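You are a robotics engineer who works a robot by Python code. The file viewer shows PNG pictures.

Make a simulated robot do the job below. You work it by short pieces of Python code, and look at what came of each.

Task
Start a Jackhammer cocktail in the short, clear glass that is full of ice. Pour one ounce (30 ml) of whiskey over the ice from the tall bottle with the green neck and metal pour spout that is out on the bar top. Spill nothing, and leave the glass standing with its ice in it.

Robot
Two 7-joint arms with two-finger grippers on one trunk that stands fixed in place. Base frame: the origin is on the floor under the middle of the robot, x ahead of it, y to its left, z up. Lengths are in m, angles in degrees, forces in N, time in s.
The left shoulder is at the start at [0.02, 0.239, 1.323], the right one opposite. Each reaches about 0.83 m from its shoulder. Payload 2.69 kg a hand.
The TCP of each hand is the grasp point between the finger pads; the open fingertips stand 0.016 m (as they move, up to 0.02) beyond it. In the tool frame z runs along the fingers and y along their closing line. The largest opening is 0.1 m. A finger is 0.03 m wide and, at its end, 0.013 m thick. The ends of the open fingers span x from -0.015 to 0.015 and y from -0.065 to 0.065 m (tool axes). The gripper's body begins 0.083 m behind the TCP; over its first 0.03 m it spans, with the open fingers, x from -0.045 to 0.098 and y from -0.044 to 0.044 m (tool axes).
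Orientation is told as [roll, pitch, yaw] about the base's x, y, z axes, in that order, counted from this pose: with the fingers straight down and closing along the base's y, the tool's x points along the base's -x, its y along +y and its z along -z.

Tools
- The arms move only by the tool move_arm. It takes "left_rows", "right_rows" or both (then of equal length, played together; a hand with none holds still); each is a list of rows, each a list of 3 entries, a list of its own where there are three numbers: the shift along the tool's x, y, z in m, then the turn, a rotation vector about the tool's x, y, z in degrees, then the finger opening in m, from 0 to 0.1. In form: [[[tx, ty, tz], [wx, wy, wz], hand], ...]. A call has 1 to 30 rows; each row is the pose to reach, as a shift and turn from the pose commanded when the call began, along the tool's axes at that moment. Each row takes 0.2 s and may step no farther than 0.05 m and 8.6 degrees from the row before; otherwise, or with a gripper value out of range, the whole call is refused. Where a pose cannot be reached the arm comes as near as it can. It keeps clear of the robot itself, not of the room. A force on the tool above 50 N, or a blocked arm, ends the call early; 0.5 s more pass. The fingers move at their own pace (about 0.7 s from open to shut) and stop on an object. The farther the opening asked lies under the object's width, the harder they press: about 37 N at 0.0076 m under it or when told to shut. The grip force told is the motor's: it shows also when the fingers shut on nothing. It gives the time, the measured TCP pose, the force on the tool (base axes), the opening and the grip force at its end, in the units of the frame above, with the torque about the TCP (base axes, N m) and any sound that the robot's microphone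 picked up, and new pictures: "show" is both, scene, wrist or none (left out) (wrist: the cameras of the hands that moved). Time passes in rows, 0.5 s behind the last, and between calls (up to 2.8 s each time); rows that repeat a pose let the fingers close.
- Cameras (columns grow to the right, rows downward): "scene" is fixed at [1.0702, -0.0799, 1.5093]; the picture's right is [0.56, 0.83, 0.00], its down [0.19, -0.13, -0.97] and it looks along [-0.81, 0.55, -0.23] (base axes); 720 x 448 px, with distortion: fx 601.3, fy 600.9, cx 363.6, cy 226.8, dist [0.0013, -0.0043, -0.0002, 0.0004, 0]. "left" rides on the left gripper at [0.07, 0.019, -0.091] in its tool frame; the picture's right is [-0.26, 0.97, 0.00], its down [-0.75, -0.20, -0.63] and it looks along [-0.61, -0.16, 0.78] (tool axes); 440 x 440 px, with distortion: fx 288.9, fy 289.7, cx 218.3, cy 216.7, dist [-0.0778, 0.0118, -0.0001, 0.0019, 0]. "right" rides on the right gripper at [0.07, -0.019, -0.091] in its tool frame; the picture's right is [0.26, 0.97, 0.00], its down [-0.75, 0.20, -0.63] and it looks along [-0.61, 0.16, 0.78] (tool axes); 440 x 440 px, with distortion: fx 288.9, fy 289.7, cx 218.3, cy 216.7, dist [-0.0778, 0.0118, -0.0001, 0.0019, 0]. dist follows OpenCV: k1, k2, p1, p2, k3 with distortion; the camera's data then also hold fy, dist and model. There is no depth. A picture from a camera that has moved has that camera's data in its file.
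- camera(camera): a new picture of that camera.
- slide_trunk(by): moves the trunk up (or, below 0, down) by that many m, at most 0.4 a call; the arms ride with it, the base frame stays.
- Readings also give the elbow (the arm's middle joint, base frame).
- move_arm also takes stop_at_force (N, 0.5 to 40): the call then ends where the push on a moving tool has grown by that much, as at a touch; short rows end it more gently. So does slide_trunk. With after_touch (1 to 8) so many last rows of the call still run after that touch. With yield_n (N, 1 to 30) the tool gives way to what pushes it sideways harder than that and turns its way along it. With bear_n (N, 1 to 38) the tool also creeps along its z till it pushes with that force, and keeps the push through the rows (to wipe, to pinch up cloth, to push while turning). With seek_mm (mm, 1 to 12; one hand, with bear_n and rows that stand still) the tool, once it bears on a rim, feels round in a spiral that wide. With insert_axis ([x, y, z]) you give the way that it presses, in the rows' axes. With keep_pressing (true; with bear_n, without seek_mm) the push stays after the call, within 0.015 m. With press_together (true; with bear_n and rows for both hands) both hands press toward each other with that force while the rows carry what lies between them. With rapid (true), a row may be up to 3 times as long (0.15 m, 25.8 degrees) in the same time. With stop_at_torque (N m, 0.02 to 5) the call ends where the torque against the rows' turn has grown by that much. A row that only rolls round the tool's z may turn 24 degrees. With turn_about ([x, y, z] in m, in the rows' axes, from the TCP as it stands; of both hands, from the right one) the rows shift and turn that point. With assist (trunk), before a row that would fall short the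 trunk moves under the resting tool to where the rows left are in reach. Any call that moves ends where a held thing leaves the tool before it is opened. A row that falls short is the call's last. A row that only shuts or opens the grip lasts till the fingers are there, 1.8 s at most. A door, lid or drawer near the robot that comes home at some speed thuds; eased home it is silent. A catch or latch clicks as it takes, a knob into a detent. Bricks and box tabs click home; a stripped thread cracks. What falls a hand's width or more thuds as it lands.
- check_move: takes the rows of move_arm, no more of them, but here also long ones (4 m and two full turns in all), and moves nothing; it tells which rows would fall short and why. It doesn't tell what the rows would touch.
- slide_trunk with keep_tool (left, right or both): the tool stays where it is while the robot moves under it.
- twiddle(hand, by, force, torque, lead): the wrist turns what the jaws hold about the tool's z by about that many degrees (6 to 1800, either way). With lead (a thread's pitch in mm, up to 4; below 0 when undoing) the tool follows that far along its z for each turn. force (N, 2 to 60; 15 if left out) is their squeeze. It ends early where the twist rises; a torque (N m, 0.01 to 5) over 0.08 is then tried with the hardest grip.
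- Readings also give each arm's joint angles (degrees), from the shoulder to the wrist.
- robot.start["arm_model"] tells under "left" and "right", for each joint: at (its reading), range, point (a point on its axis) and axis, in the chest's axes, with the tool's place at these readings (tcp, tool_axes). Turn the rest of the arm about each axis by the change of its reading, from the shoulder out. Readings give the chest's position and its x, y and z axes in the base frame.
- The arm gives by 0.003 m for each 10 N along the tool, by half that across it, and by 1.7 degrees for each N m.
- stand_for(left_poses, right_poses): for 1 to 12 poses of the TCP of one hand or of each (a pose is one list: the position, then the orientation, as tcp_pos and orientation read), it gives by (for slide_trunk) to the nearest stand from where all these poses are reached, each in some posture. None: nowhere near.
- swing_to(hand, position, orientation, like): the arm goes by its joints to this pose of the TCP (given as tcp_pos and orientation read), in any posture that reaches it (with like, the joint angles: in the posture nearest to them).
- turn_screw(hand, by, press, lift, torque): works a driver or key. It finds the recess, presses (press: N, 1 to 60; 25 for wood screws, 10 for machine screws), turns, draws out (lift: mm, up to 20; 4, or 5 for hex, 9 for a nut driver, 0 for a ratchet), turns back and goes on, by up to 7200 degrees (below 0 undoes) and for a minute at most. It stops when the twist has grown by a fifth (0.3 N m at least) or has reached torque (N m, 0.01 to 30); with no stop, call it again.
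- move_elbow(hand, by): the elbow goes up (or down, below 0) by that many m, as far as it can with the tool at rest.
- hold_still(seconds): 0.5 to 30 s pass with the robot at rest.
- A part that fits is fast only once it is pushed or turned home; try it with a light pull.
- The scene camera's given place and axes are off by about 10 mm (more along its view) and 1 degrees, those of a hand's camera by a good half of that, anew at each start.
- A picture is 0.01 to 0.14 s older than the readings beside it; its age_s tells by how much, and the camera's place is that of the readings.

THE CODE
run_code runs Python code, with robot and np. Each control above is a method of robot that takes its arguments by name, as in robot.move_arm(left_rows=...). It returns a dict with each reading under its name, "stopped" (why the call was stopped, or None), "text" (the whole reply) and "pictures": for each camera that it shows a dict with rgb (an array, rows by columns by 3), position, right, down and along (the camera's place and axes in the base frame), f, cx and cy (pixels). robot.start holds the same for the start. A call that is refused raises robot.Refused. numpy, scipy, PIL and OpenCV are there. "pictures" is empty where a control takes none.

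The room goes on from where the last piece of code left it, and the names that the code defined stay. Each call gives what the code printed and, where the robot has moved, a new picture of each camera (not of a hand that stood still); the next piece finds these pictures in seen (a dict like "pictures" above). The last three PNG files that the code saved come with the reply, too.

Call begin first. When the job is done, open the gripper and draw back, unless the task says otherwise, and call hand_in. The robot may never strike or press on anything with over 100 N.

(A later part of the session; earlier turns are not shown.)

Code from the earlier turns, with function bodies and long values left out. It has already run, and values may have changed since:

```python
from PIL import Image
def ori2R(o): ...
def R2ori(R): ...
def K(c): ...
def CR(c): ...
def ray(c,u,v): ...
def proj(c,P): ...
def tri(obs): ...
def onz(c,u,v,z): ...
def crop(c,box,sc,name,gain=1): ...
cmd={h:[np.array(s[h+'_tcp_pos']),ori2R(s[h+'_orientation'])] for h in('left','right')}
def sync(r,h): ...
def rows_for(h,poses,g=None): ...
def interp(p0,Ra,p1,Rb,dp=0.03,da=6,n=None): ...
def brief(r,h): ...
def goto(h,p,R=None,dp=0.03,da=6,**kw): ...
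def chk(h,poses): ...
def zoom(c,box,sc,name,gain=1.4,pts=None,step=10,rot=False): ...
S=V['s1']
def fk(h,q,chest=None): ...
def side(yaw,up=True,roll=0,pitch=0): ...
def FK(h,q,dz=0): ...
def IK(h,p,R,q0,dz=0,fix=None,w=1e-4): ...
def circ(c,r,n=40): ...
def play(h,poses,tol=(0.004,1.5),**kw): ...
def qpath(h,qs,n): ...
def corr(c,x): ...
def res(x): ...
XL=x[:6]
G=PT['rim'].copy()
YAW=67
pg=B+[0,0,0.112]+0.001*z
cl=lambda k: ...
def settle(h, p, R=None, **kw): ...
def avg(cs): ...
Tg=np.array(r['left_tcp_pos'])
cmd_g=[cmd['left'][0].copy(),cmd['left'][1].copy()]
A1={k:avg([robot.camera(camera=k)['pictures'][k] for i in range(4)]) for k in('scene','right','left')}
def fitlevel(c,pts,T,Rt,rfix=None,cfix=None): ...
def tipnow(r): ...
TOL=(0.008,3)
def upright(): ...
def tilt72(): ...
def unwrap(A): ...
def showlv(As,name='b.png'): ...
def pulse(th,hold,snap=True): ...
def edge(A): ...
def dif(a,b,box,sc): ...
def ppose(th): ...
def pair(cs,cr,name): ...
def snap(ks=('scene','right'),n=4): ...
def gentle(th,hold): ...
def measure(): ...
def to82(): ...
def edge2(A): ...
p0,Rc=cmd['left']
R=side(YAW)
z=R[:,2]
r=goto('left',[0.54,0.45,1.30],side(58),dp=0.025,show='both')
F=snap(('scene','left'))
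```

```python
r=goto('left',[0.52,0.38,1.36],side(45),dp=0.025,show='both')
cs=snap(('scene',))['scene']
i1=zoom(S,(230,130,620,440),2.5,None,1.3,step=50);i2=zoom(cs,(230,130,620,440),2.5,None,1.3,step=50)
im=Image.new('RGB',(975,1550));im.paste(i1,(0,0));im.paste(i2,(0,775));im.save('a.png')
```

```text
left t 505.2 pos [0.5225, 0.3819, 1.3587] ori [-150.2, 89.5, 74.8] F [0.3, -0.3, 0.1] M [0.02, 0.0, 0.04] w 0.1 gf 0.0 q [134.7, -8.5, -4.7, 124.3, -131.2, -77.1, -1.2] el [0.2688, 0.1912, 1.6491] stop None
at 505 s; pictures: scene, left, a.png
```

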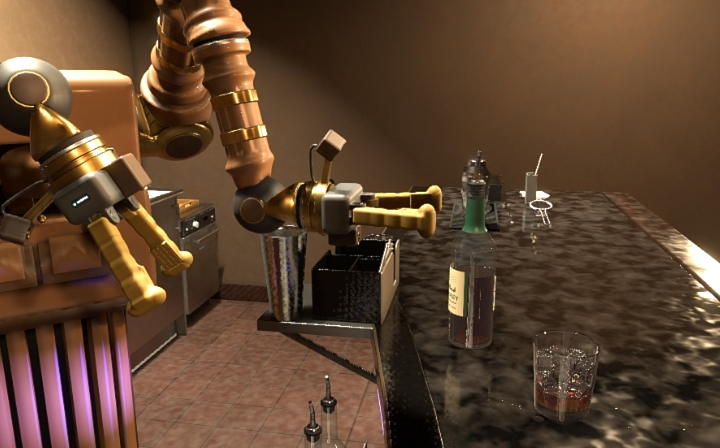

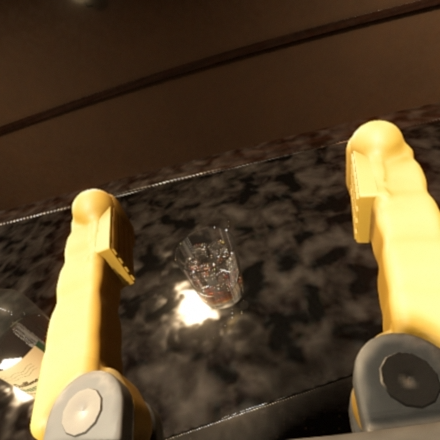

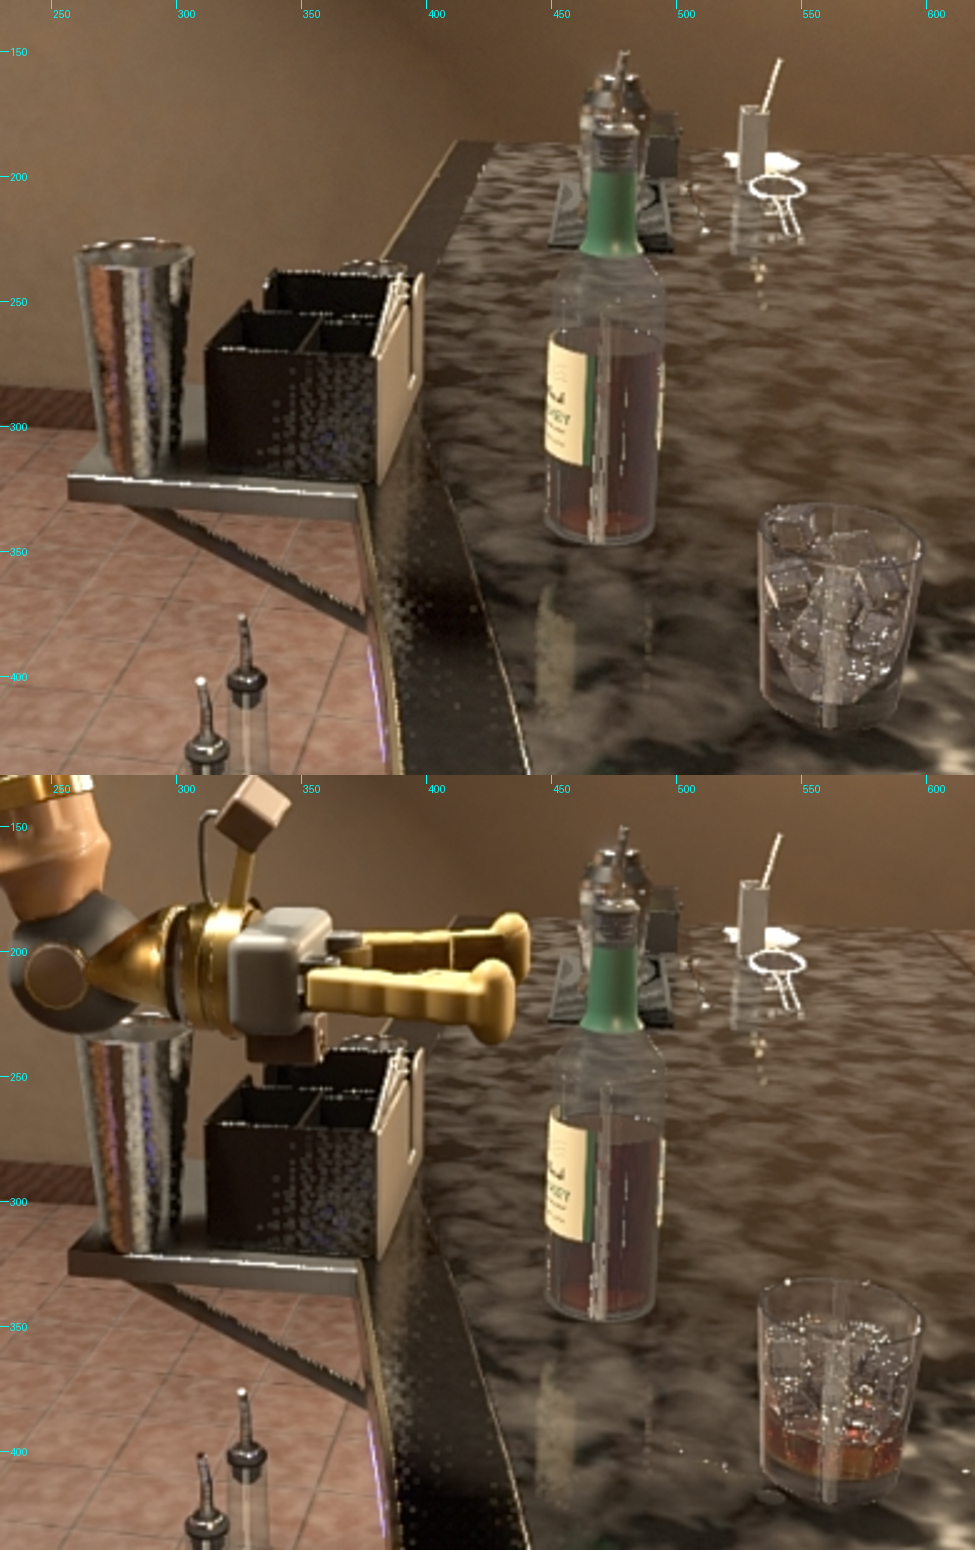

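Request:
hand_in()

```text
Handed in.
```

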